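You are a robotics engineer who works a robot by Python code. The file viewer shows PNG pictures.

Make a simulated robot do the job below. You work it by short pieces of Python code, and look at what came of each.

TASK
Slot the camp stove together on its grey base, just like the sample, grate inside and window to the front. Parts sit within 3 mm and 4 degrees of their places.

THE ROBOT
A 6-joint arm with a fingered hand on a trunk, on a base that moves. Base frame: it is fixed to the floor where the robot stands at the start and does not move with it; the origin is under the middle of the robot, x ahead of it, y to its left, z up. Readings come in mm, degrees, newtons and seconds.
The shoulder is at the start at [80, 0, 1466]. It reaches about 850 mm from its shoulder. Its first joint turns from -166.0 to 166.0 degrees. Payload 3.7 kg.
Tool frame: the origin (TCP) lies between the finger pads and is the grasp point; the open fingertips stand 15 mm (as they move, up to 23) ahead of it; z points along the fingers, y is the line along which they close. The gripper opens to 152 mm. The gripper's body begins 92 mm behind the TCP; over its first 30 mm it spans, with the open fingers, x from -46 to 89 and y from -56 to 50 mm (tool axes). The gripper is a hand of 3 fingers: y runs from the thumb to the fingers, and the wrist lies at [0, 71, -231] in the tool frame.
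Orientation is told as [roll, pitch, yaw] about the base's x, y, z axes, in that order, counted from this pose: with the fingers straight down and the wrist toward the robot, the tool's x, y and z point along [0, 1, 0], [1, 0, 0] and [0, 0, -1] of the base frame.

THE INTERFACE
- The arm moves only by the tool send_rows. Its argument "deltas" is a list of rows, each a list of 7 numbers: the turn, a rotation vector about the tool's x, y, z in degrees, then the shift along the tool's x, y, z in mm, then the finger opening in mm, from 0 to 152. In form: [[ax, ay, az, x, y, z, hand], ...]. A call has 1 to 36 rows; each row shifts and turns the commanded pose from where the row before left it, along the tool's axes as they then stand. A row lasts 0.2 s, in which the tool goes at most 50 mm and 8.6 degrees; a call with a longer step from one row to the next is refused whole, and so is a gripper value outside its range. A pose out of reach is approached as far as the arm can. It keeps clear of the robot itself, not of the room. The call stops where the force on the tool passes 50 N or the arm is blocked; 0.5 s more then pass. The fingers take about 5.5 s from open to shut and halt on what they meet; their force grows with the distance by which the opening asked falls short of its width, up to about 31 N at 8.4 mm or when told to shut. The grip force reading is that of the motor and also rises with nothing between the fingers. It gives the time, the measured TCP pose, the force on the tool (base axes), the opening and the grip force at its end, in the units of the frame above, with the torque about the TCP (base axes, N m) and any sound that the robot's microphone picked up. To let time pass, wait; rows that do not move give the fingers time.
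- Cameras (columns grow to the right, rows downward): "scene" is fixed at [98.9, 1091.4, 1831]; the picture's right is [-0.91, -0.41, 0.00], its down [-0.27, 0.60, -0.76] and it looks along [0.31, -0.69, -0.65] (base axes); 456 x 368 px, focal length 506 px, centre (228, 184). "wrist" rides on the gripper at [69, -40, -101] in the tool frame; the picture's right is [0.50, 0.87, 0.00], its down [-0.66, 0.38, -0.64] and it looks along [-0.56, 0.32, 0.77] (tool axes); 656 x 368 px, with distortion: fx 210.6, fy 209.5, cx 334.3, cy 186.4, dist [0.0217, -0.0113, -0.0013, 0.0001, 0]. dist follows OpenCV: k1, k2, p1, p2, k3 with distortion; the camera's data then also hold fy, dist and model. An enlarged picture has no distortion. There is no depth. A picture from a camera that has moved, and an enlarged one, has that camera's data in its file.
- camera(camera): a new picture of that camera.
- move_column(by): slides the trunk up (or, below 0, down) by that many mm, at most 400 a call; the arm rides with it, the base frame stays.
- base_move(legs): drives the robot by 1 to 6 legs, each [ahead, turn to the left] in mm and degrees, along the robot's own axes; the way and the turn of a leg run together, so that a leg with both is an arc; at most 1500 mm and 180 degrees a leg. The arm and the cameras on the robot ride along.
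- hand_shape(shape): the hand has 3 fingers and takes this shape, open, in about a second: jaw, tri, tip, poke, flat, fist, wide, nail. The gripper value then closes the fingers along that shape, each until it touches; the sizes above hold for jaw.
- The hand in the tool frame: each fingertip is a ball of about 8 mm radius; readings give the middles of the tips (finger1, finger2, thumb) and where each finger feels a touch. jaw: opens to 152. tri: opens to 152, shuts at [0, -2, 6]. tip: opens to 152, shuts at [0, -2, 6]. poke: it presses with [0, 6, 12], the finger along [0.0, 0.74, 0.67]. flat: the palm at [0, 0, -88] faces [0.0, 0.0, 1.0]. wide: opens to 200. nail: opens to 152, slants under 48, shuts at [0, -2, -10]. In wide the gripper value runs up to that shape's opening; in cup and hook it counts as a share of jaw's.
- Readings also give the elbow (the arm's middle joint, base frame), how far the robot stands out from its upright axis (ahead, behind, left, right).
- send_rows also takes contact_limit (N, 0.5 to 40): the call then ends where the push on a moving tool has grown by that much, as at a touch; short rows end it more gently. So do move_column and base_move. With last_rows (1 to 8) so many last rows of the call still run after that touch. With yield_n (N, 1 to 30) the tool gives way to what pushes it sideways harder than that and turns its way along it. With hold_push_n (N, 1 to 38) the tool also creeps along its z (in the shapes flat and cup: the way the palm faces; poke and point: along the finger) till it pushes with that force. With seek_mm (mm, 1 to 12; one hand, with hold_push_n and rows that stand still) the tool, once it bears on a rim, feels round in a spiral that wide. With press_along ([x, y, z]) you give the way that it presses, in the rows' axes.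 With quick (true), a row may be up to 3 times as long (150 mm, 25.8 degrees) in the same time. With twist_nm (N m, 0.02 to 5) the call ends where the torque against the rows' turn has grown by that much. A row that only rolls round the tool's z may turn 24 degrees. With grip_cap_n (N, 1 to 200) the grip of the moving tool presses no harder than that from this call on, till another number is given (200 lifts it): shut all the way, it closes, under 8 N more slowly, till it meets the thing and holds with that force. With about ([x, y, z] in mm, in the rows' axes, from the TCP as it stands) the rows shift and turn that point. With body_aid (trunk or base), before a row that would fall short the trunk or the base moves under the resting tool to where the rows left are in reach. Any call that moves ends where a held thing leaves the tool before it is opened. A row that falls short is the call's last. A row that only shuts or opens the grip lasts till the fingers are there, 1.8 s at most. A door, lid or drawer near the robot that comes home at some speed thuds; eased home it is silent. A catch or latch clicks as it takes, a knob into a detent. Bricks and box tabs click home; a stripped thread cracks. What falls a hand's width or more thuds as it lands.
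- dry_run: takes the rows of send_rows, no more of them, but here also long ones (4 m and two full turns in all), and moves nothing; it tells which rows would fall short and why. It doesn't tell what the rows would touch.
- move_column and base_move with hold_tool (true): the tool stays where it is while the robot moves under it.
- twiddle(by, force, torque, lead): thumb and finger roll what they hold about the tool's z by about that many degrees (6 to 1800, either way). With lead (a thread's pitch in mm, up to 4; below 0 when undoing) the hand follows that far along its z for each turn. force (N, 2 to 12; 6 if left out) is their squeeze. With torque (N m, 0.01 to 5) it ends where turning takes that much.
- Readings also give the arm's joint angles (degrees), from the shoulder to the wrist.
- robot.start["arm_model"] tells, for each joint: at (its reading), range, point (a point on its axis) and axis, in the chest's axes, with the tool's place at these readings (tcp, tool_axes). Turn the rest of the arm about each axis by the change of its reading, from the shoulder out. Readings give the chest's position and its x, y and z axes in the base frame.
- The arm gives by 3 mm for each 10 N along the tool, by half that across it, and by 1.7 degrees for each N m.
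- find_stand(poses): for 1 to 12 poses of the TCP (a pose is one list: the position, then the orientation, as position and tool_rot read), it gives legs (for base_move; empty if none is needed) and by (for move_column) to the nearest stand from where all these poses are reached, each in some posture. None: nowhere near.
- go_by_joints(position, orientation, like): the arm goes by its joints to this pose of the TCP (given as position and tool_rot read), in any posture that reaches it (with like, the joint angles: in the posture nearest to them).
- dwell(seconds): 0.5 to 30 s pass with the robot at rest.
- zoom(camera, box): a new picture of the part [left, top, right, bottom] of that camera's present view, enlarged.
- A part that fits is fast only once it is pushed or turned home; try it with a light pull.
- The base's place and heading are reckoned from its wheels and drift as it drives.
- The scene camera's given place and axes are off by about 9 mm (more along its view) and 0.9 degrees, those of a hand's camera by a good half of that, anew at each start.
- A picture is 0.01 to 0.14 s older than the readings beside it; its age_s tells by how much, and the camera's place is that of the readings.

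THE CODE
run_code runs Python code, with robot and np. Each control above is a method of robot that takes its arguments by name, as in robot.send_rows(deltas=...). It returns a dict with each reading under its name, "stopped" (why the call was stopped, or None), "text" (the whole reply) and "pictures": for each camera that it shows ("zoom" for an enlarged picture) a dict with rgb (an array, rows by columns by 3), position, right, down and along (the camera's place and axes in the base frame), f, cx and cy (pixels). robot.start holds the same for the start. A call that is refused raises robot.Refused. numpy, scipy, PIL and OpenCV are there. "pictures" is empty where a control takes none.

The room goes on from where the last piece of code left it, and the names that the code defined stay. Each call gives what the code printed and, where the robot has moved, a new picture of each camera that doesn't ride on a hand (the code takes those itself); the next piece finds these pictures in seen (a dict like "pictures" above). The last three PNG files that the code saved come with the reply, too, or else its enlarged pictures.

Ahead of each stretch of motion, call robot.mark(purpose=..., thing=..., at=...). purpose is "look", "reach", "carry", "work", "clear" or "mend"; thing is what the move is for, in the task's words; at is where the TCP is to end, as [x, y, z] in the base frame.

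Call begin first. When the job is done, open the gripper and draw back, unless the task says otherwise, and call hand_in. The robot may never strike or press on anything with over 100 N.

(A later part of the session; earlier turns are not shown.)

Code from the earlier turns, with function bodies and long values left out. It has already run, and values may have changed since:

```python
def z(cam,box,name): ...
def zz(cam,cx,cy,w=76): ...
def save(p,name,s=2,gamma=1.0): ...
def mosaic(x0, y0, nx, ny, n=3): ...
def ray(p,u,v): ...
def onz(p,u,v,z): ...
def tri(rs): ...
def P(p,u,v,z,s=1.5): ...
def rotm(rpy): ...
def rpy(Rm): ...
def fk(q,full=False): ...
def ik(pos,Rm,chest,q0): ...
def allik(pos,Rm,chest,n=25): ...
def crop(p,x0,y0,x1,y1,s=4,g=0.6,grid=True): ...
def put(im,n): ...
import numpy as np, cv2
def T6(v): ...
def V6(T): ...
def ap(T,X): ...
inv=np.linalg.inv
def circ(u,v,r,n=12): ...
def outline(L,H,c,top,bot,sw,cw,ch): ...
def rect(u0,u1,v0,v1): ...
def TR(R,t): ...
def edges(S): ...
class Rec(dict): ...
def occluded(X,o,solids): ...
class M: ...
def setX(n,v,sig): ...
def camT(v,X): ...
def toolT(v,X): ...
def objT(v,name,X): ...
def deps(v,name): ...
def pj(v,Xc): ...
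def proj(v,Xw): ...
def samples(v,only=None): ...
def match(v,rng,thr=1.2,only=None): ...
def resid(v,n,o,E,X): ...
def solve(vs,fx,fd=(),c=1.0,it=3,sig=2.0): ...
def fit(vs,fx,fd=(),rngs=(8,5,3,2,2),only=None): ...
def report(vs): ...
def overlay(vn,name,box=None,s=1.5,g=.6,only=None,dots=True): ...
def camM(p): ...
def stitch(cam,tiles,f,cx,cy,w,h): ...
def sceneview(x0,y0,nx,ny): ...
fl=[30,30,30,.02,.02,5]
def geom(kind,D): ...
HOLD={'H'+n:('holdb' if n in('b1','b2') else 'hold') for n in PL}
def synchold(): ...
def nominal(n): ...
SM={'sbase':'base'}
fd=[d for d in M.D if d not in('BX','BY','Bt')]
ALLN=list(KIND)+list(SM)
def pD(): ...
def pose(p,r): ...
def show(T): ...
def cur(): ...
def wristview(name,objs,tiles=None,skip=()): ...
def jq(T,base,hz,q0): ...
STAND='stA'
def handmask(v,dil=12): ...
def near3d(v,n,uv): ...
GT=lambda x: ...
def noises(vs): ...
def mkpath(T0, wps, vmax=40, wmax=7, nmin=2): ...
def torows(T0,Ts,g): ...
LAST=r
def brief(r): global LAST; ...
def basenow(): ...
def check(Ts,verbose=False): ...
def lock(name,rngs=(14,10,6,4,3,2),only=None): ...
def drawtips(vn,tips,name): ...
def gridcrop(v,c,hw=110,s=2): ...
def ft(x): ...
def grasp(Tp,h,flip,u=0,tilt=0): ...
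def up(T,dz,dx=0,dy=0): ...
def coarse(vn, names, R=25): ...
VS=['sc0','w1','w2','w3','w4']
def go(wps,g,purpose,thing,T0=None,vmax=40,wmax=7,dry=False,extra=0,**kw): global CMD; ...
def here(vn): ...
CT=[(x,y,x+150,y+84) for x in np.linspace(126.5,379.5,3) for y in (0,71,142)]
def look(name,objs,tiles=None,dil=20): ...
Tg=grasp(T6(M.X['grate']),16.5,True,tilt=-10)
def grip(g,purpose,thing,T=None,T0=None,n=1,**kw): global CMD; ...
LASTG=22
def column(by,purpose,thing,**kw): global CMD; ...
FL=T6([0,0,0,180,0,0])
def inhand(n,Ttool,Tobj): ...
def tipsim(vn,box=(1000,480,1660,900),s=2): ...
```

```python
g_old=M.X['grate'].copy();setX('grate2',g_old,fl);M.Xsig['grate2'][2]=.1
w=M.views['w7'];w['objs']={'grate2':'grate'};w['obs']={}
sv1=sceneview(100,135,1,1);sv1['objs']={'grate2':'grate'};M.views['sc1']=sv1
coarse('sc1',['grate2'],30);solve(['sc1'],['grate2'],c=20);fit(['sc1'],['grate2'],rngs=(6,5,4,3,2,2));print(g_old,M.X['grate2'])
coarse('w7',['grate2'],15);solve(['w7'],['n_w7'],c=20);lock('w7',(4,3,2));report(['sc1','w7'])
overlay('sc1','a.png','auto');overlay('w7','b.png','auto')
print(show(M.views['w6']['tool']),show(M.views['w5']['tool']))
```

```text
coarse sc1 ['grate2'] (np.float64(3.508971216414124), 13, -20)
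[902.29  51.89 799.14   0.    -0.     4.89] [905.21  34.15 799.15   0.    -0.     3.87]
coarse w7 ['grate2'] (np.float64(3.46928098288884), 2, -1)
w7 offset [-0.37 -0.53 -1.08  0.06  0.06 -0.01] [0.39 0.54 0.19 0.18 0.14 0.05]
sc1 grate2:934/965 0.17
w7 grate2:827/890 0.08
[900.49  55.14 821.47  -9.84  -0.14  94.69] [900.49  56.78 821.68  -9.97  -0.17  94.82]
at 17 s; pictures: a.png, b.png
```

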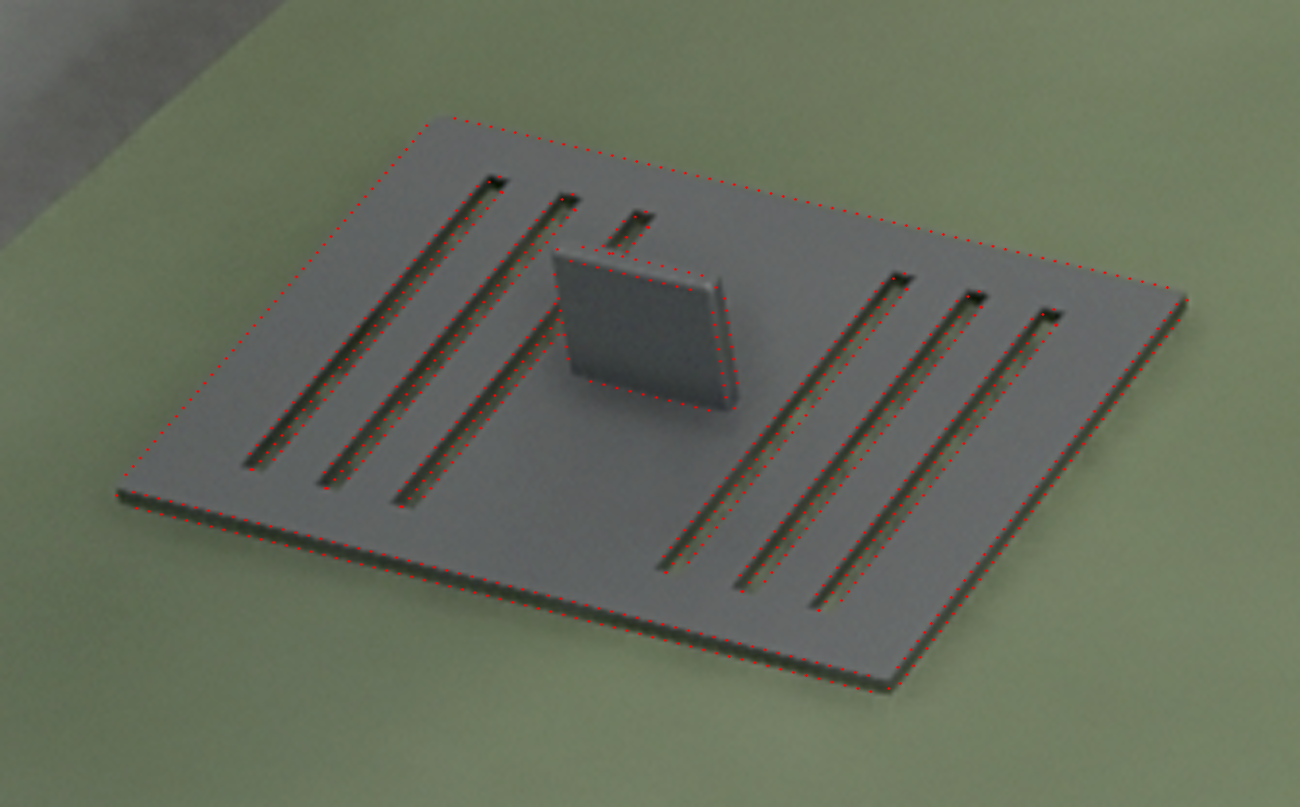

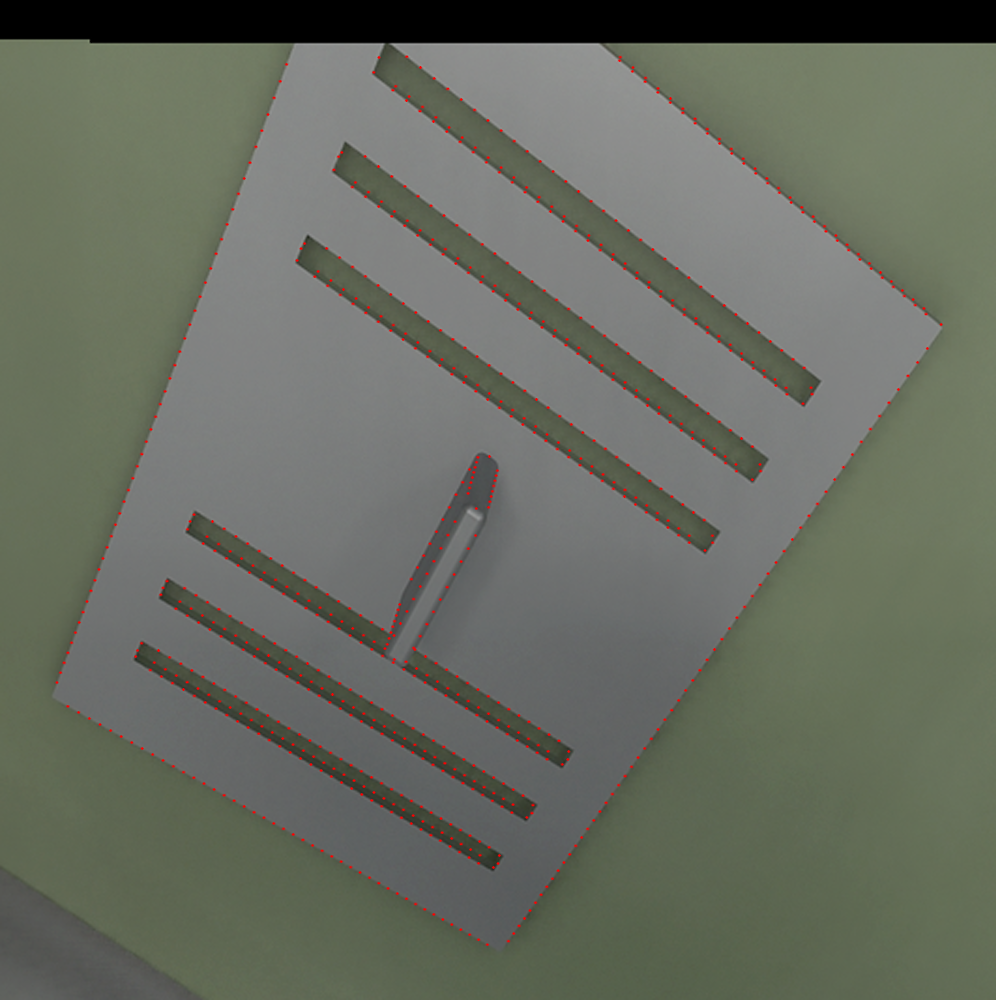

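```python
CMD=here('w7')
Tg=grasp(T6(M.X['grate2']),17.3,True,tilt=-10);print(show(Tg))
r=go([up(Tg,140)],24,'mend','grate',vmax=10)
r=column(-120,'mend','grate')
r=go([Tg],24,'mend','grate',vmax=10)
def relook(name,objs,key,tiles=CT,dil=20):
    look(name,objs,tiles,dil);coarse(name,key,18);solve([name],['n_'+name],c=20);lock(name,(4,3,2),only=key);print('true-cmd',show(here(name))-show(CMD))
relook('w8',{'grate2':'grate'},['grate2'])
put(tipsim('w8'),'a.png')
```

```text
[903.95  37.28 822.35 -10.    -0.    93.87]
rows 4 min joint margin 28.6 err 0.00 end [ 13.96  50.72   0.    41.62 -40.29 -84.42 -84.72]
{'stopped': None, 'position': [905.1, 35.9, 961.1], 'tool_rot': [-9.9, -0.2, 93.7], 'ft_force': [0.3, -0.2, 0.2], 'ft_torque': [-0.02, -0.02, 0.01], 'gripper_width': 25.0, 'finger_force': 0.0, 'fingertips': [[18.1, 10.0, 6.1], [-18.3, 9.5, 5.5], [0.4, -20.0, 6.1]], 'joint angles': [14.0, 51.2, 0.0, 40.5, -40.1, -84.0, -84.4]}
{"joints allow a turn about the tool's z of": [10.0, -70.0]}
now [904.67  37.03 961.49  -9.91  -0.16  93.75] err [ 0.72 -0.25 -0.86  0.09 -0.16 -0.12]
{'stopped': None, 'position': [904.8, 36.1, 843.0], 'tool_rot': [-10.0, -0.2, 93.7], 'ft_force': [0.3, -0.7, 0.9], 'ft_torque': [-0.01, 0.01, 0.0], 'gripper_width': 24.9, 'finger_force': 0.1, 'fingertips': [[18.1, 10.0, 6.1], [-18.3, 9.5, 5.5], [0.4, -20.0, 6.1]], 'joint angles': [14.1, 51.1, 0.0, 40.8, -40.1, -84.1, -84.5]}
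[ 0.04 -0.33  0.07 -0.03 -0.22 -0.04]
rows 5 min joint margin 31.0 err 0.00 end [ 13.93  52.1    0.    34.61 -40.79 -80.17 -81.  ]
{'stopped': None, 'position': [905.8, 35.8, 821.2], 'tool_rot': [-9.8, -0.2, 93.7], 'ft_force': [0.6, -0.6, 0.3], 'ft_torque': [-0.01, 0.01, -0.01], 'gripper_width': 24.9, 'finger_force': 0.1, 'fingertips': [[18.1, 10.0, 6.1], [-18.3, 9.5, 5.5], [0.4, -20.0, 6.1]], 'joint angles': [14.1, 52.7, 0.0, 33.1, -40.7, -79.5, -80.5]}
{'touch': [[18.6, 5.5, 16.1], None, None], "joints allow a turn about the tool's z of": [10.0, -70.0]}
now [905.03  36.3  822.89  -9.88  -0.22  93.73] err [ 1.08 -0.98  0.54  0.12 -0.22 -0.14]
coarse w8 ['grate2'] (np.float64(3.3485859358143886), -3, 3)
w8 offset [ 0.62  0.16  0.22 -0.    0.03 -0.  ] [0.02 0.05 0.08 0.11 0.08 0.04]
true-cmd [ 0.5  -0.86  0.22  0.15 -0.23 -0.14]
at 21 s; pictures: scene, a.png
```

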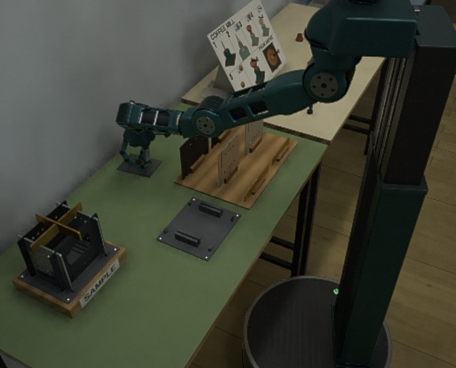

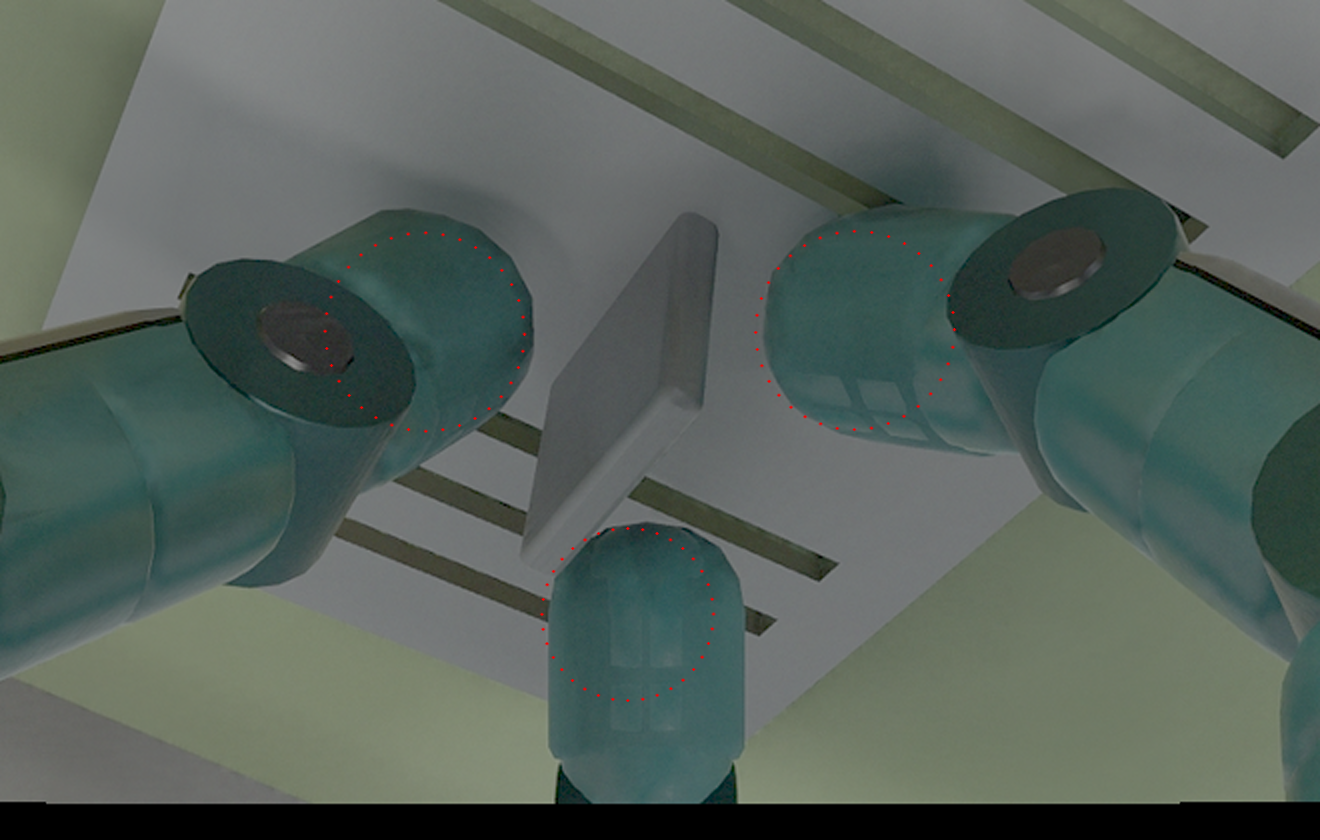

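```python
r=grip(0,'mend','grate',n=3,grip_cap_n=10)
relook('w9',{'grate2':'grate'},['grate2'])
put(tipsim('w9'),'a.png')
```

```text
{'stopped': None, 'position': [906.0, 35.9, 820.8], 'tool_rot': [-9.8, -0.2, 93.7], 'ft_force': [0.1, 0.5, -0.1], 'ft_torque': [-0.01, 0.0, 0.0], 'gripper_width': 5.5, 'finger_force': 10.3, 'fingertips': [[7.2, 3.7, 5.2], [-7.3, 3.7, 4.9], [-0.2, -12.2, 6.5]], 'joint angles': [14.1, 52.7, 0.0, 33.1, -40.7, -79.5, -80.5]}
{'mean force': [0.02, 0.23, -0.02], 'touch': [[4.1, -0.1, 4.7], [-5.1, -0.2, 5.4], [-0.2, -5.9, 6.5]], "joints allow a turn about the tool's z of": [10.0, -70.0]}
coarse w9 ['grate2'] (np.float64(2.686722422342023), -5, 3)
w9 offset [0.59 0.61 0.46 0.24 0.01 0.56] [0.03 0.06 0.08 0.12 0.09 0.04]
true-cmd [ 0.65 -0.27 -0.4   0.12 -0.07 -0.71]
at 23 s; pictures: scene, a.png
```

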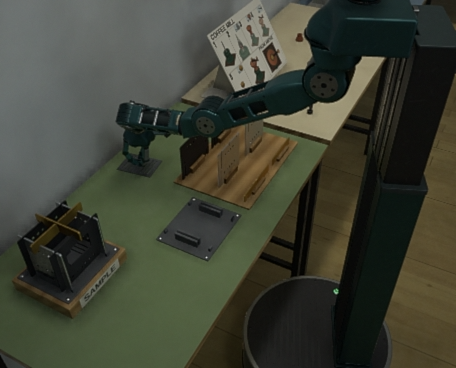

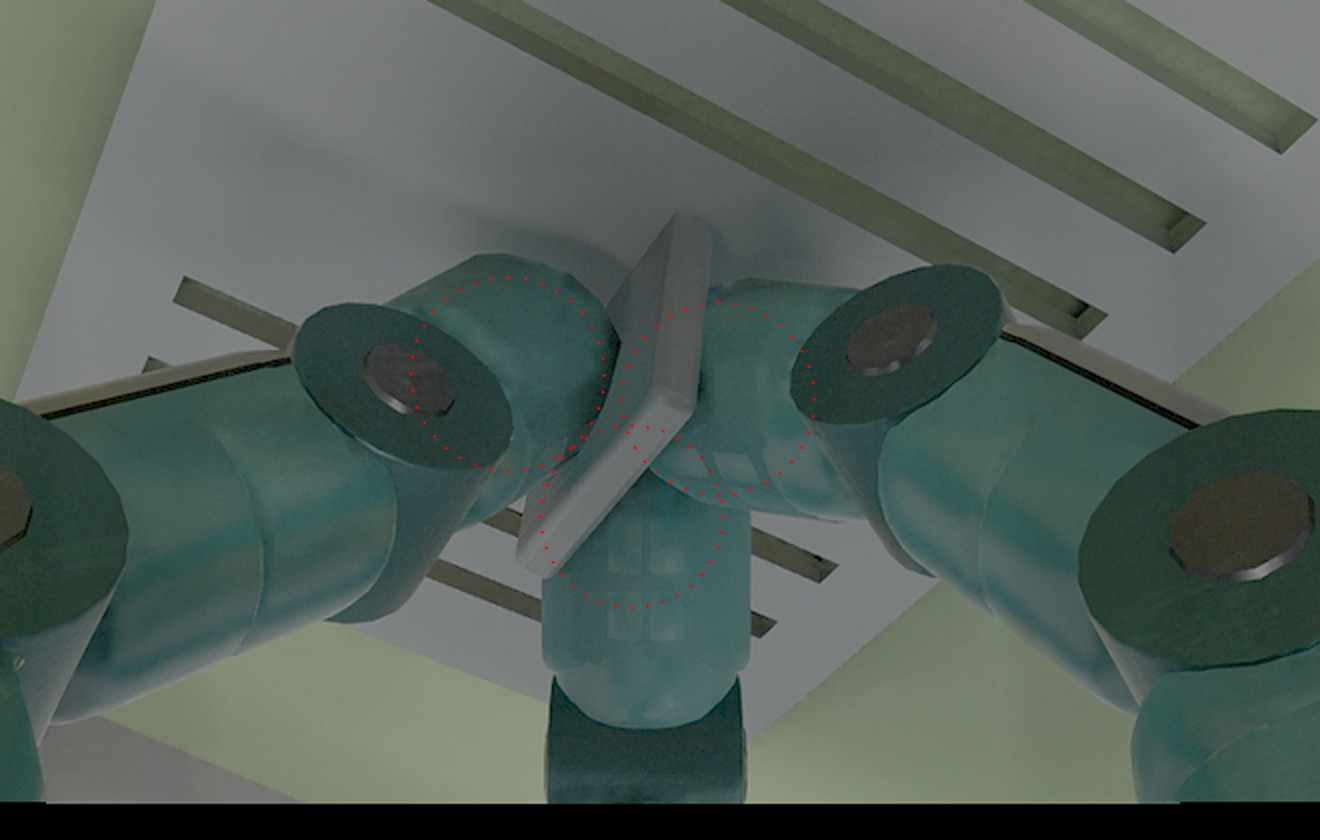

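```python
inhand('h_g',here('w9'),T6(M.X['grate2']));print(M.X['h_g'])
r=go([up(CMD,8)],0,'carry','grate',vmax=5,extra=2)
look('w10',{'h_g':'grate'},CT);coarse('w10',['h_g'],25);solve(['w10'],['h_g'],c=20);fit(['w10'],['h_g'],rngs=(10,6,4,2));print(M.X['h_g'],M.sd['h_g'],V6(objT(M.views['w10'],'h_g',M.X)));report(['w10'])
overlay('w10','a.png','auto');put(tipsim('w10'),'b.png')
```

```text
[   3.48    2.91  -22.54    0.05    9.88 -179.28]
rows 6 min joint margin 32.8 err 0.00 end [ 13.92  51.32   0.    38.03 -40.52 -82.17 -82.73]
{'stopped': None, 'position': [905.0, 36.5, 830.1], 'tool_rot': [-9.8, -0.2, 93.7], 'ft_force': [0.1, -0.4, -1.2], 'ft_torque': [-0.02, 0.02, 0.01], 'gripper_width': 5.9, 'finger_force': 10.3, 'fingertips': [[7.2, 3.7, 5.2], [-6.7, 4.4, 3.9], [-0.2, -12.2, 6.5]], 'joint angles': [14.0, 51.6, 0.0, 37.1, -40.4, -81.8, -82.5]}
{'mean force': [0.06, 0.06, -1.14], 'touch': [[3.3, 0.3, 5.1], [-4.8, -0.5, 4.6], [-0.2, -6.2, 5.8]], "joints allow a turn about the tool's z of": [10.0, -70.0]}
now [904.32  37.97 829.57  -9.85  -0.27  93.8 ] err [ 0.37  0.69 -0.78  0.16 -0.27 -0.06]
coarse w10 ['h_g'] (np.float64(2.7106742709811082), 5, 3)
[   3.51    2.1   -22.51    3.12    9.8  -178.89] [0.04 0.04 0.08 0.14 0.1  0.05] [904.84  36.01 806.79   3.2   -0.05   4.89]
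w10 h_g:495/500 0.18
at 25 s; pictures: scene, a.png, b.png
```

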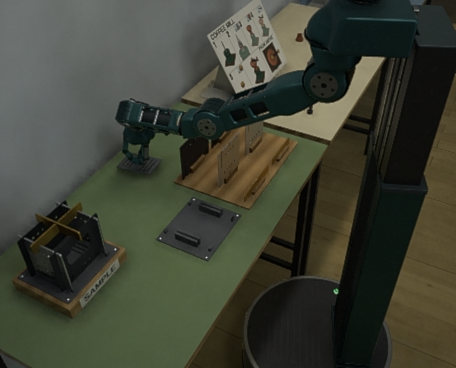

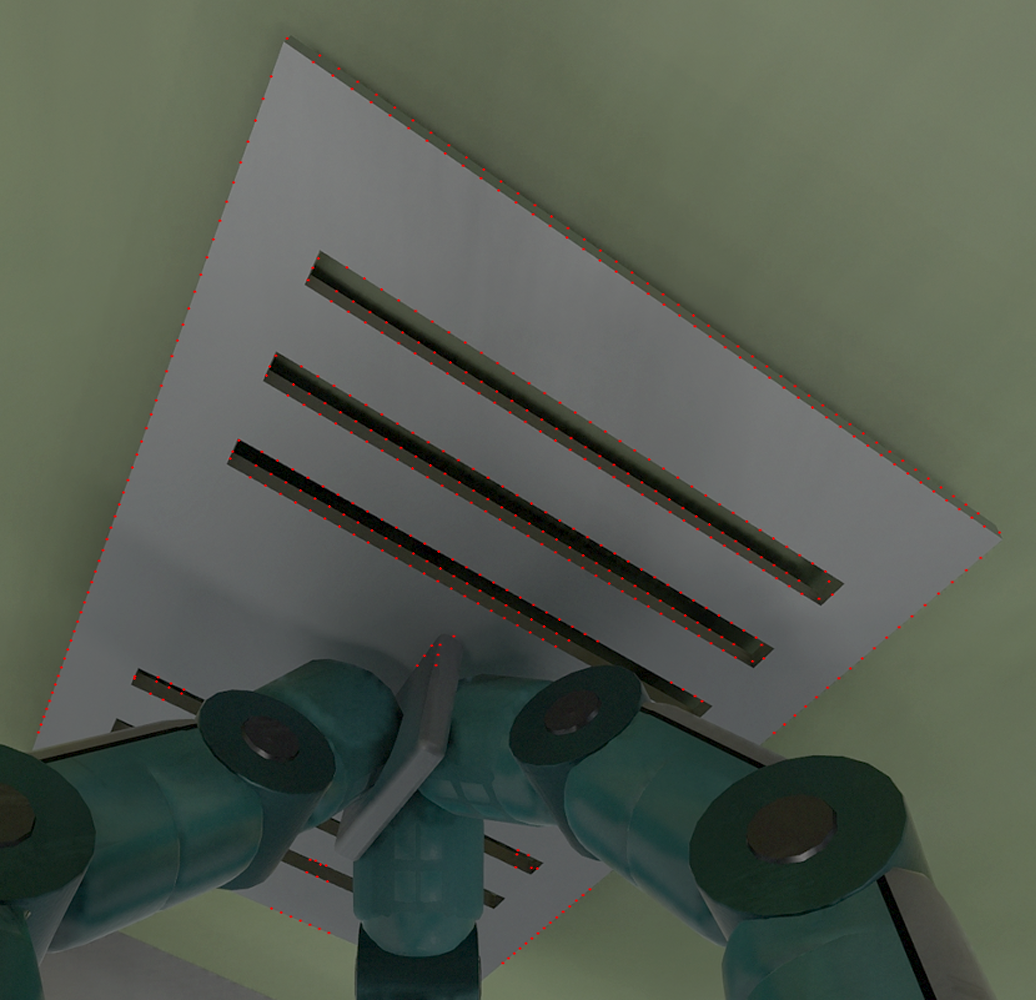

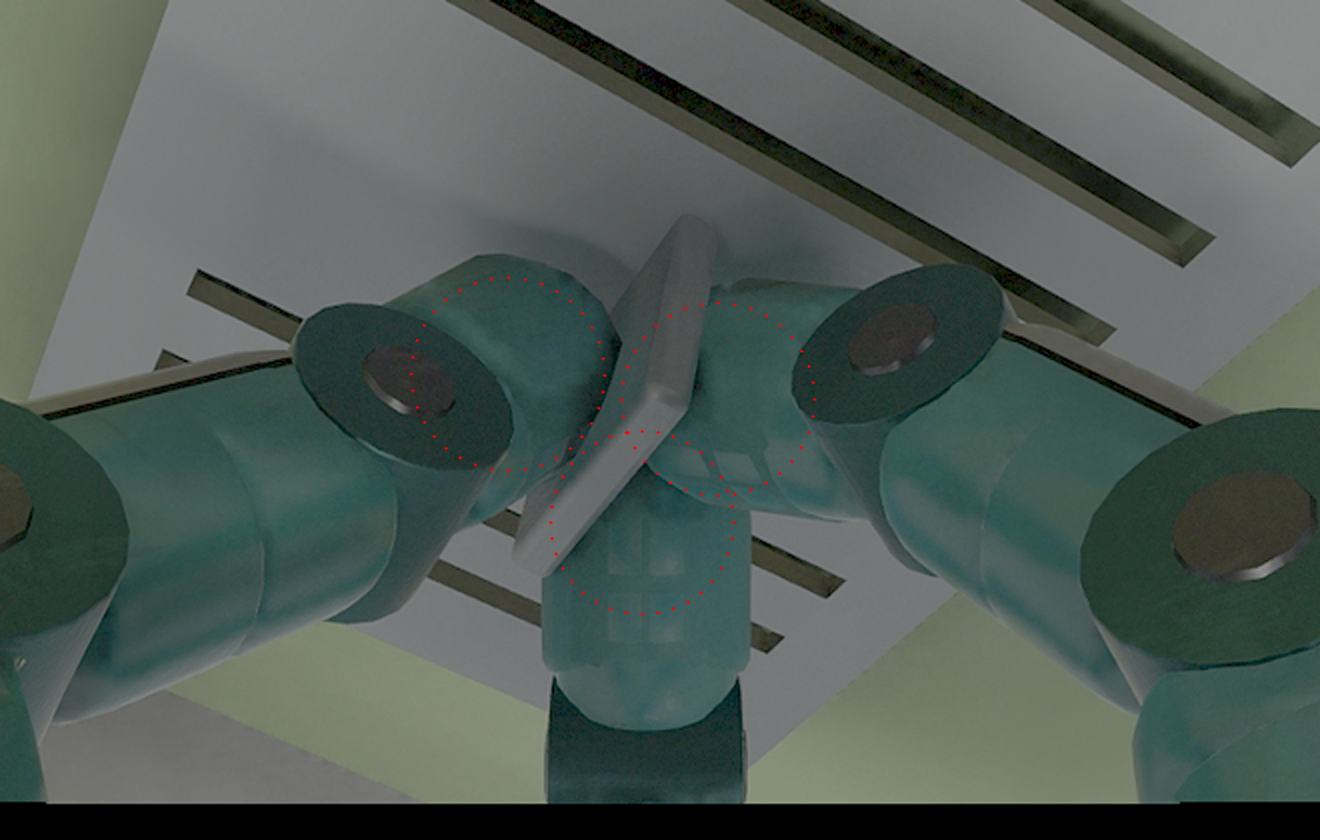

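```python
def held(name,h,kind,tiles=CT,R=25,others={}):
    look(name,{h:kind,**others},tiles);coarse(name,[h],R);solve([name],[h],c=20);fit([name],[h],rngs=(10,6,4,2),only=[h]);print(h,M.X[h],M.sd[h],'world',V6(objT(M.views[name],h,M.X)));report([name])
r=robot.dwell(seconds=2);brief(r);print(r['t'])
held('w11','h_g','grate');overlay('w11','a.png','auto')
```

```text
{'stopped': None, 'position': [905.0, 36.6, 830.1], 'tool_rot': [-9.8, -0.2, 93.7], 'ft_force': [-0.3, -0.2, -1.8], 'ft_torque': [-0.01, -0.01, -0.01], 'gripper_width': 5.0, 'finger_force': 10.1, 'fingertips': [[7.2, 3.7, 5.2], [-7.1, 4.2, 5.3], [-0.2, -12.2, 6.5]], 'joint angles': [14.0, 51.6, 0.0, 37.1, -40.4, -81.8, -82.4]}
{'mean force': [-0.05, -0.16, -1.2], 'touch': [[5.7, 0.4, 5.8], [-4.7, -1.4, 4.6], [-0.3, -5.8, 6.2]]}
27.0
coarse w11 ['h_g'] (np.float64(3.6732331433392886), 0, -1)
h_g [   3.6     2.08  -22.76    2.69   10.1  -179.02] [0.04 0.04 0.08 0.14 0.09 0.05] world [904.8   36.03 806.62   2.79   0.25   4.77]
w11 h_g:499/502 0.18
at 27 s; pictures: scene, a.png
```

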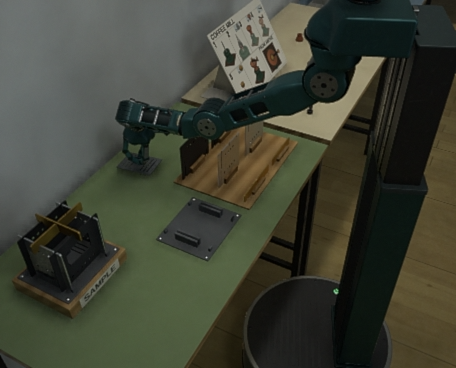

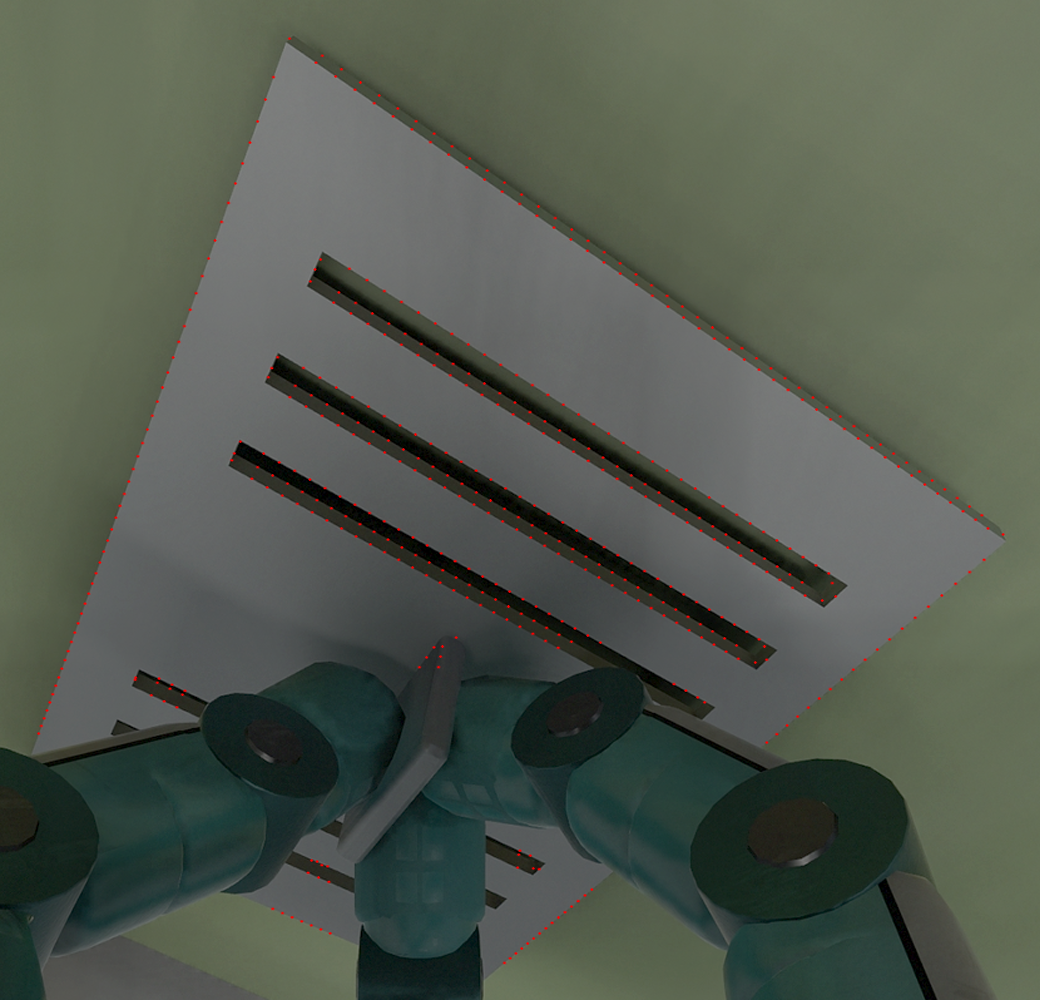

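```python
M.X0['cw'][:3]=[1.35,-1.1,-5.4];M.Xsig['cw'][:3]=[.3,.4,.4]
solve(VS,ALLN+['cs','cw']+noises(VS),fd,it=3)
for n in ['base','cs','cw']+noises(VS): print(n,M.X[n],M.sd[n])
solve(['w11'],['h_g'],c=20);print(M.X['h_g'])
def place(n,h,dz=0,flip=False,off=(0,0,0,0,0,0)):
    Tp=T6(M.X['base'])@T6(np.array(nominal(n),float)+[0,0,dz,0,0,180*flip]+off)
    return Tp@inv(T6(M.X[h]))@FL
Tp=place('grate','h_g',12,True);print(show(Tp))
wps=[pose([895,190,872],[-10,0,125]),up(Tp,5,90,0),Tp]
Ts=mkpath(CMD,wps,25,5);B,hz=basenow();q=LAST['joint angles']
for T in Ts[::2]:
    q,e=jq(T,B,hz,q);print(show(T),q,ap(T6([B[0],B[1],hz,0,0,B[2]]),fk(q,True)[2][3]))
```

```text
base [592.45 207.43 806.63  -0.     0.    -3.7 ] [0.78 0.54 0.61 0.02 0.02 0.13]
cs [  9.71  -7.35 -17.72  -0.08  -0.77   0.05] [2.94 0.96 0.7  0.03 0.1  0.08]
cw [ 1.27 -1.17 -5.38  0.35  0.05 -0.09] [0.29 0.39 0.39 0.05 0.1  0.1 ]
n_w1 [ 0.35 -0.12 -0.33  0.01  0.01 -0.02] [0.61 0.52 0.45 0.05 0.05 0.05]
n_w2 [ 0.09 -0.68 -0.18 -0.08 -0.06  0.01] [0.46 0.43 0.43 0.05 0.05 0.04]
n_w3 [-0.06 -0.19  1.18  0.05  0.04 -0.04] [0.47 0.51 0.45 0.05 0.05 0.04]
n_w4 [-0.52  0.42 -0.41  0.    0.01  0.04] [0.47 0.5  0.43 0.05 0.06 0.04]
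[   4.25    3.51  -21.4     2.72   10.1  -179.16]
[588.01 208.2  863.97 -10.14   2.57 175.47]
[903.42  45.04 832.47 -10.     0.    95.46] [ 13.23  50.5    0.    40.21 -40.31 -82.62 -84.31] [ 595.72   88.57 1091.38]
[898.66  81.82 842.4  -10.     0.03 103.53] [  9.94  47.04   0.    49.5  -39.18 -84.05 -91.76] [ 581.95  103.08 1074.5 ]
[888.01 120.36 852.6  -10.01   0.13 113.2 ] [   6.51   43.37    0.     59.07  -37.41  -84.84 -100.28] [ 565.55  116.4  1057.38]
[871.46 152.21 860.74 -10.02   0.31 122.87] [   3.63   39.5     0.     68.39  -35.06  -85.29 -108.83] [ 547.39  125.16 1040.39]
[848.36 176.63 866.6  -10.03   0.56 132.54] [   1.31   35.07    0.     78.1   -32.01  -85.73 -117.51] [ 526.16  129.   1022.23]
[817.95 192.76 869.91 -10.05   0.92 142.21] [  -0.4    29.78    0.     88.52  -28.21  -86.34 -126.32] [ 500.56  127.42 1002.62]
[779.34 199.69 870.38 -10.07   1.37 151.88] [  -1.4    23.35    0.     99.78  -23.56  -87.08 -135.17] [468.85 119.79 982.  ]
[732.9  203.12 869.5  -10.1    1.85 161.37] [  -2.4    16.15    0.    111.16  -18.57  -88.07 -143.19] [431.49 108.8  963.38]
[684.63 205.83 868.17 -10.12   2.24 168.9 ] [  -4.03    9.09    0.    121.14  -14.91  -89.19 -148.47] [393.06  97.   949.99]
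[636.32 207.58 866.35 -10.13   2.48 173.74] [  -6.8     2.09    0.    129.74  -13.63  -90.13 -150.4 ] [354.15  83.52 941.67]
[596.06 208.18 864.41 -10.14   2.57 175.42] [ -10.58   -3.86    0.    135.96  -15.06  -90.7  -148.96] [321.65  69.18 938.59]
at 27 s; pictures: none, as the robot has not moved
```

```python
r=go(wps,0,'carry','grate',vmax=25,wmax=5)
held('w12','h_g','grate',None,25,{'base':'base',**SM})
overlay('w12','a.png',None,.55)
```

```text
rows 22 min joint margin 9.9 err 0.00 end [ -11.57   -5.06    0.    137.09  -15.67  -90.81 -148.27]
{'stopped': None, 'position': [589.9, 207.5, 863.0], 'tool_rot': [-10.2, 3.1, 175.5], 'ft_force': [-0.3, 0.0, -1.0], 'ft_torque': [0.02, -0.02, 0.03], 'gripper_width': 5.6, 'finger_force': 10.1, 'fingertips': [[7.2, 3.7, 5.2], [-7.1, 4.2, 5.3], [-0.4, -11.0, 6.1]], 'joint angles': [-11.5, -5.6, 0.0, 137.0, -15.8, -89.7, -148.2]}
{'touch': [[5.6, -1.5, 5.8], [-5.5, -1.4, 4.7], [0.5, -6.6, 5.1]], "joints allow a turn about the tool's z of": [40.0, -20.0]}
now [589.43 207.05 863.3  -10.3    2.96 175.47] err [ 1.41 -1.15 -0.68 -0.17  0.39  0.01]
coarse w12 ['h_g'] (np.float64(3.1699477963190574), 0, 1)
h_g [   4.03    3.36  -21.23    2.76    9.52 -178.98] [0.04 0.04 0.09 0.15 0.09 0.06] world [593.87 206.53 841.89  -0.38  -0.73  86.52]
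w12 h_g:464/487 0.09
at 32 s; pictures: scene, a.png
```

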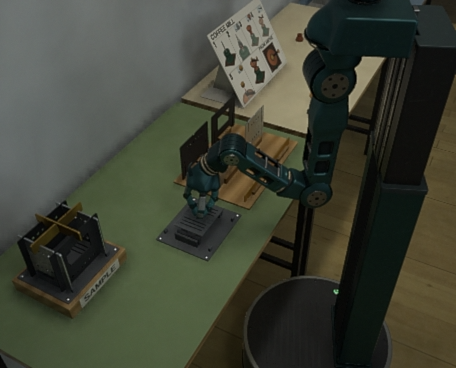

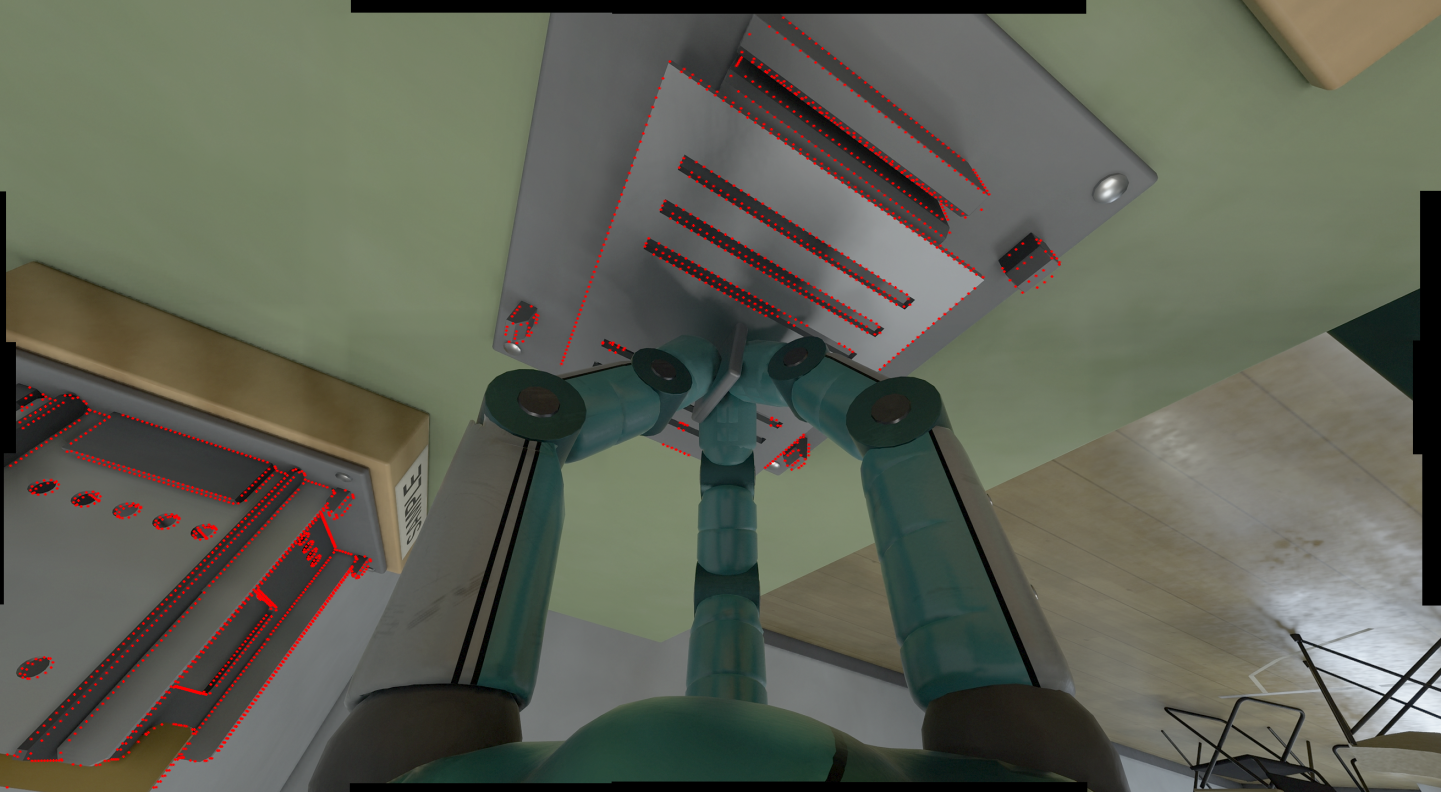

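```python
lock('w12',(6,4,3,2),only=['base']+list(SM))
VS=['sc0','w1','w2','w3','w4','w12']
M.D0.update(rg=4.2,rw=8,rc=2.5,rch=4,rH=24);M.D.update(rg=4.0,rw=8,rch=5)
fit(VS,ALLN+['cs','cw','h_g']+noises(VS),fd,rngs=(3,2,2));report(VS);pD()
for n in ['base','cs','cw']+noises(VS): print(n,M.X[n],M.sd[n])
def rel(vn,h): return V6(inv(T6(M.X['base']))@objT(M.views[vn],h,M.X))
print(rel('w12','h_g'),show(here('w12'))-show(CMD))
overlay('w12','a.png',(1180,20,1980,620),1.7)
```

```text
w12 offset [-0.25  0.93 -0.41  0.03  0.1  -0.02] [0.03 0.07 0.11 0.02 0.02 0.01]
sc0 base:592/623 0.18 grate:888/968 0.15 back:604/624 0.21 win:680/701 0.23 s1:542/547 0.16 s2:531/533 0.16 b1:233/238 0.11 b2:185/201 0.10 sbase:162/172 0.44 sm_back:378/383 0.12 sm_win:684/709 0.16 sm_s1:358/364 0.30 sm_s2:314/318 0.27 sm_b1:250/250 0.22 sm_b2:205/205 0.35 sm_grate:220/238 0.28
w1 grate:85/85 0.13 back:236/246 0.14 win:586/606 0.10 s2:387/400 0.15
w2 base:305/313 0.24 grate:260/312 0.12 back:619/651 0.09 win:695/737 0.08 s1:344/348 0.12
w3 base:5/5 0.15 grate:906/924 0.11 sbase:169/171 0.24 sm_back:279/301 0.10 sm_win:172/176 0.10 sm_s1:146/147 0.13 sm_s2:435/438 0.10 sm_b1:211/217 0.14 sm_b2:162/162 0.11 sm_grate:37/37 0.19
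w4 grate:850/857 0.09 sbase:86/89 0.43 sm_back:102/116 0.12 sm_s2:99/100 0.10 sm_grate:25/25 0.18
w12 h_g:464/487 0.07 base:307/339 0.24 sbase:172/185 0.51 sm_back:39/39 0.23 sm_win:420/433 0.19 sm_s1:165/165 0.31 sm_s2:274/279 0.11 sm_b2:32/32 0.12 sm_grate:28/28 0.61
t=3.05 H=130.00 c=3.01 sL=136.01 wL=165.85 ax=50.00 ay=64.98 sd=64.98 wd=65.04 nd=9.99 sw=4.14 cw=3.51 ch=3.52 r=3.99 p1=16.00 h1=103.93 p2=16.00 h2=39.94 p3=16.00 h3=16.07 h4=103.93 ww=40.00 w0=50.01 w1=100.01 b1L=170.00 b2L=140.05 bH=30.05 bc=3.03 bd=14.25 bn=6.08 bcw=3.48 bch=3.60 gL=122.00 gW=92.04 g0=20.98 gp=12.00 gs=3.89 gl=71.86 gt=2.94 tL=24.82 tH=25.30 tt=3.69 BX=166.00 BY=197.00 Bt=4.00 rg=4.51 rw=7.74 rH=23.66 rc=1.51 rch=5.57 rL=71.84 kx=68.79 kw=7.12 kH=13.57 kc=3.18 kch=4.95 kL=11.96
base [592.8  207.44 806.58  -0.    -0.    -3.71] [0.64 0.43 0.56 0.02 0.02 0.12]
cs [  9.13  -7.31 -17.24  -0.08  -0.76   0.06] [2.69 0.91 0.62 0.03 0.09 0.08]
cw [ 1.29 -1.07 -5.26  0.37  0.05 -0.08] [0.27 0.37 0.37 0.04 0.09 0.09]
n_w1 [ 0.44  0.05 -0.25  0.01  0.   -0.01] [0.56 0.5  0.41 0.05 0.05 0.05]
n_w2 [-0.   -0.65 -0.12 -0.08 -0.08  0.02] [0.45 0.4  0.39 0.05 0.04 0.04]
n_w3 [-0.21 -0.4   1.34  0.04  0.03 -0.05] [0.41 0.46 0.41 0.04 0.05 0.04]
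n_w4 [-0.63  0.28 -0.36  0.01 -0.    0.05] [0.4  0.45 0.39 0.04 0.06 0.04]
n_w12 [-0.21  0.54 -0.31  0.02  0.07 -0.01] [0.51 0.53 0.4  0.05 0.05 0.04]
[ 0.51 -0.61 35.57 -0.39 -0.64 90.23] [ 0.87 -0.95 -0.36 -0.09  0.42  0.02]
at 32 s; pictures: a.png
```

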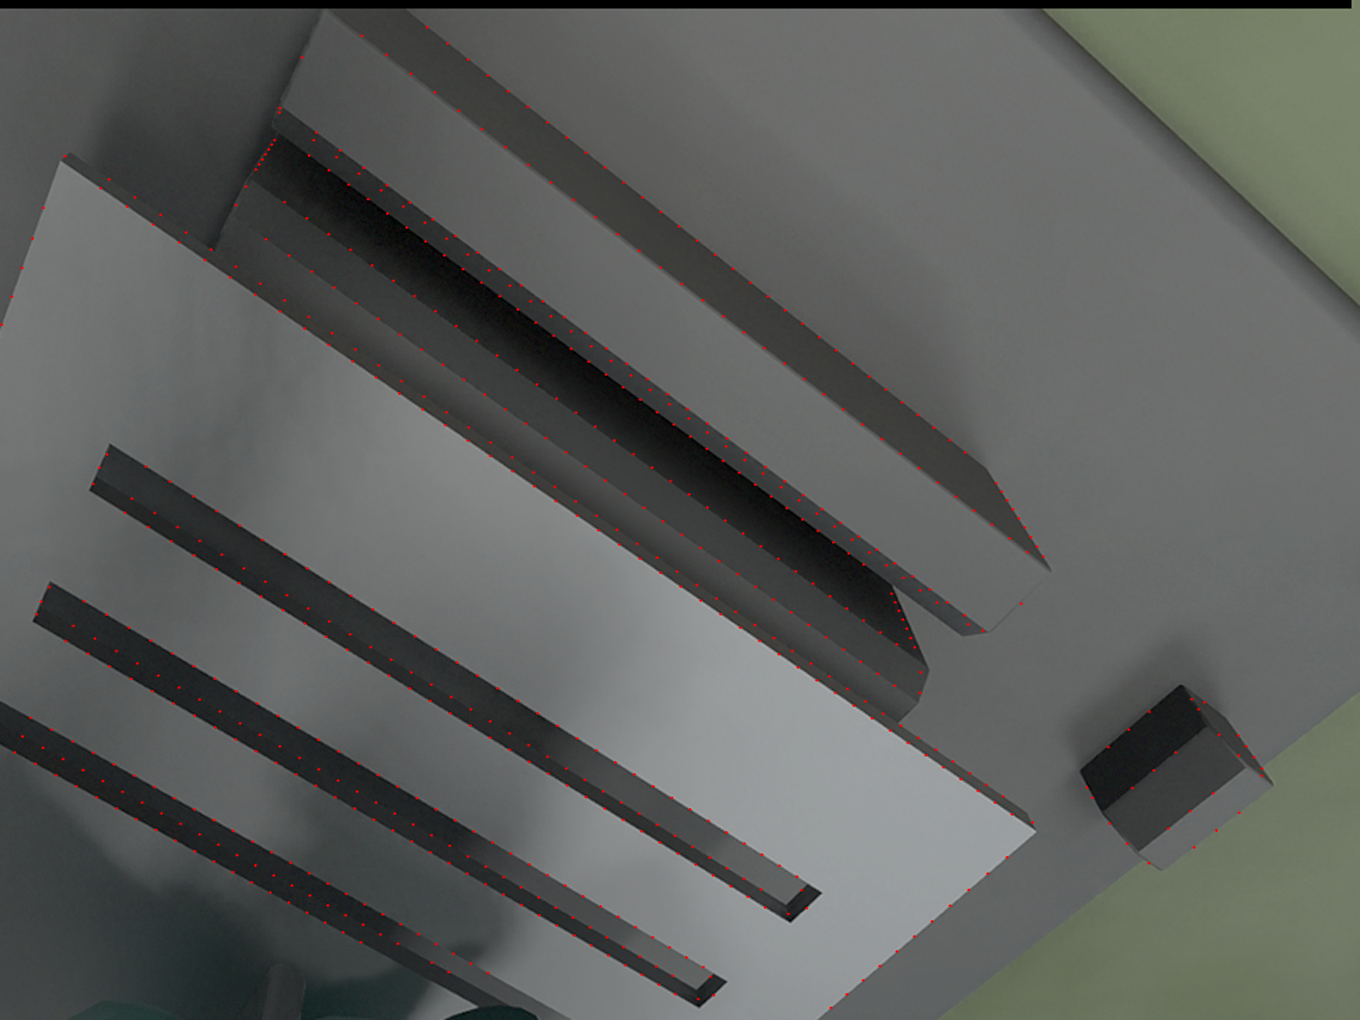

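```python
M.D.update(rg=3.7,rw=8.1,rc=2,rch=4,rH=23.9);M.D0.update(rg=3.7,rw=8.1,rc=2,rch=4,rH=24)
fit(VS,ALLN+['cs','cw','h_g']+noises(VS),fd,rngs=(2,2),only=['base','sbase']);report(['w12']);pD();print(rel('w12','h_g'))
Tp=place('grate','h_g',-0.2,True)
r=go([Tp],0,'carry','grate',T0=here('w12'),vmax=5,extra=2,contact_limit=3)
def look2(name,h,kind,others,tiles=CT,R=15):
    held(name,h,kind,tiles,R,others);k=[n for n in others if n not in HOLD]
    coarse(name,k,15);solve([name],['n_'+name],c=20);lock(name,(4,3,2),only=k);report([name]);print('rel',rel(name,h),'true-cmd',show(here(name))-show(CMD))
look2('w13','h_g','grate',{'base':'base'});overlay('w13','a.png','auto')
```

```text
w12 h_g:464/487 0.07 base:304/304 0.14 sbase:170/184 0.50 sm_back:39/39 0.25 sm_win:420/433 0.19 sm_s1:165/165 0.32 sm_s2:274/279 0.11 sm_b2:32/32 0.11 sm_grate:28/28 0.61
t=3.05 H=130.00 c=3.01 sL=136.01 wL=165.86 ax=50.00 ay=64.98 sd=64.97 wd=65.04 nd=9.99 sw=4.14 cw=3.51 ch=3.52 r=3.99 p1=16.00 h1=103.93 p2=16.00 h2=39.94 p3=16.00 h3=16.06 h4=103.93 ww=40.00 w0=50.01 w1=100.00 b1L=170.00 b2L=140.05 bH=30.05 bc=3.03 bd=14.25 bn=6.07 bcw=3.48 bch=3.59 gL=122.00 gW=92.05 g0=20.98 gp=12.00 gs=3.89 gl=71.86 gt=2.94 tL=24.81 tH=25.30 tt=3.69 BX=166.00 BY=197.00 Bt=4.00 rg=3.53 rw=8.23 rH=23.68 rc=2.00 rch=3.00 rL=71.75 kx=68.79 kw=7.12 kH=13.60 kc=3.19 kch=4.93 kL=11.96
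[ 0.53 -0.61 35.65 -0.39 -0.63 90.23]
rows 7 min joint margin 10.1 err 0.00 end [ -11.97   -6.08    0.    134.99  -16.44  -88.13 -147.33]
{'stopped': None, 'position': [589.3, 207.9, 851.5], 'tool_rot': [-9.9, 2.5, 175.5], 'ft_force': [1.5, -1.0, 0.1], 'ft_torque': [-0.02, -0.01, 0.03], 'gripper_width': 6.1, 'finger_force': 10.0, 'fingertips': [[7.2, 3.7, 5.2], [-6.9, 4.3, 4.0], [-0.4, -11.0, 6.1]], 'joint angles': [-11.7, -6.4, 0.0, 134.9, -15.8, -87.5, -147.4]}
{'mean force': [0.38, -0.54, 0.5], 'touch': [[4.8, -1.1, 5.6], [-4.8, -1.0, 4.5], [-0.8, -5.3, 5.2]], "joints allow a turn about the tool's z of": [40.0, -20.0]}
now [588.25 208.16 851.96 -10.01   2.48 175.48] err [-0.31  0.01  0.43 -0.42 -0.13  0.2 ]
coarse w13 ['h_g'] (np.float64(3.703139958597797), 0, 0)
h_g [   4.04    3.37  -21.02    2.65    9.97 -178.99] [0.04 0.04 0.08 0.14 0.09 0.05] world [592.5  207.49 830.72  -0.     0.01  86.48]
w13 h_g:482/486 0.10
coarse w13 ['base'] (np.float64(3.6424355345495876), 1, 2)
w13 offset [ 0.1  -0.23  0.33  0.1  -0.03  0.03] [0.02 0.09 0.1  0.1  0.05 0.03]
w13 h_g:482/486 0.10 base:324/325 0.15
rel [-0.01 -0.02 23.83 -0.1  -0.03 90.15] true-cmd [-0.07 -0.05  0.1  -0.46 -0.04  0.15]
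at 34 s; pictures: scene, a.png
```

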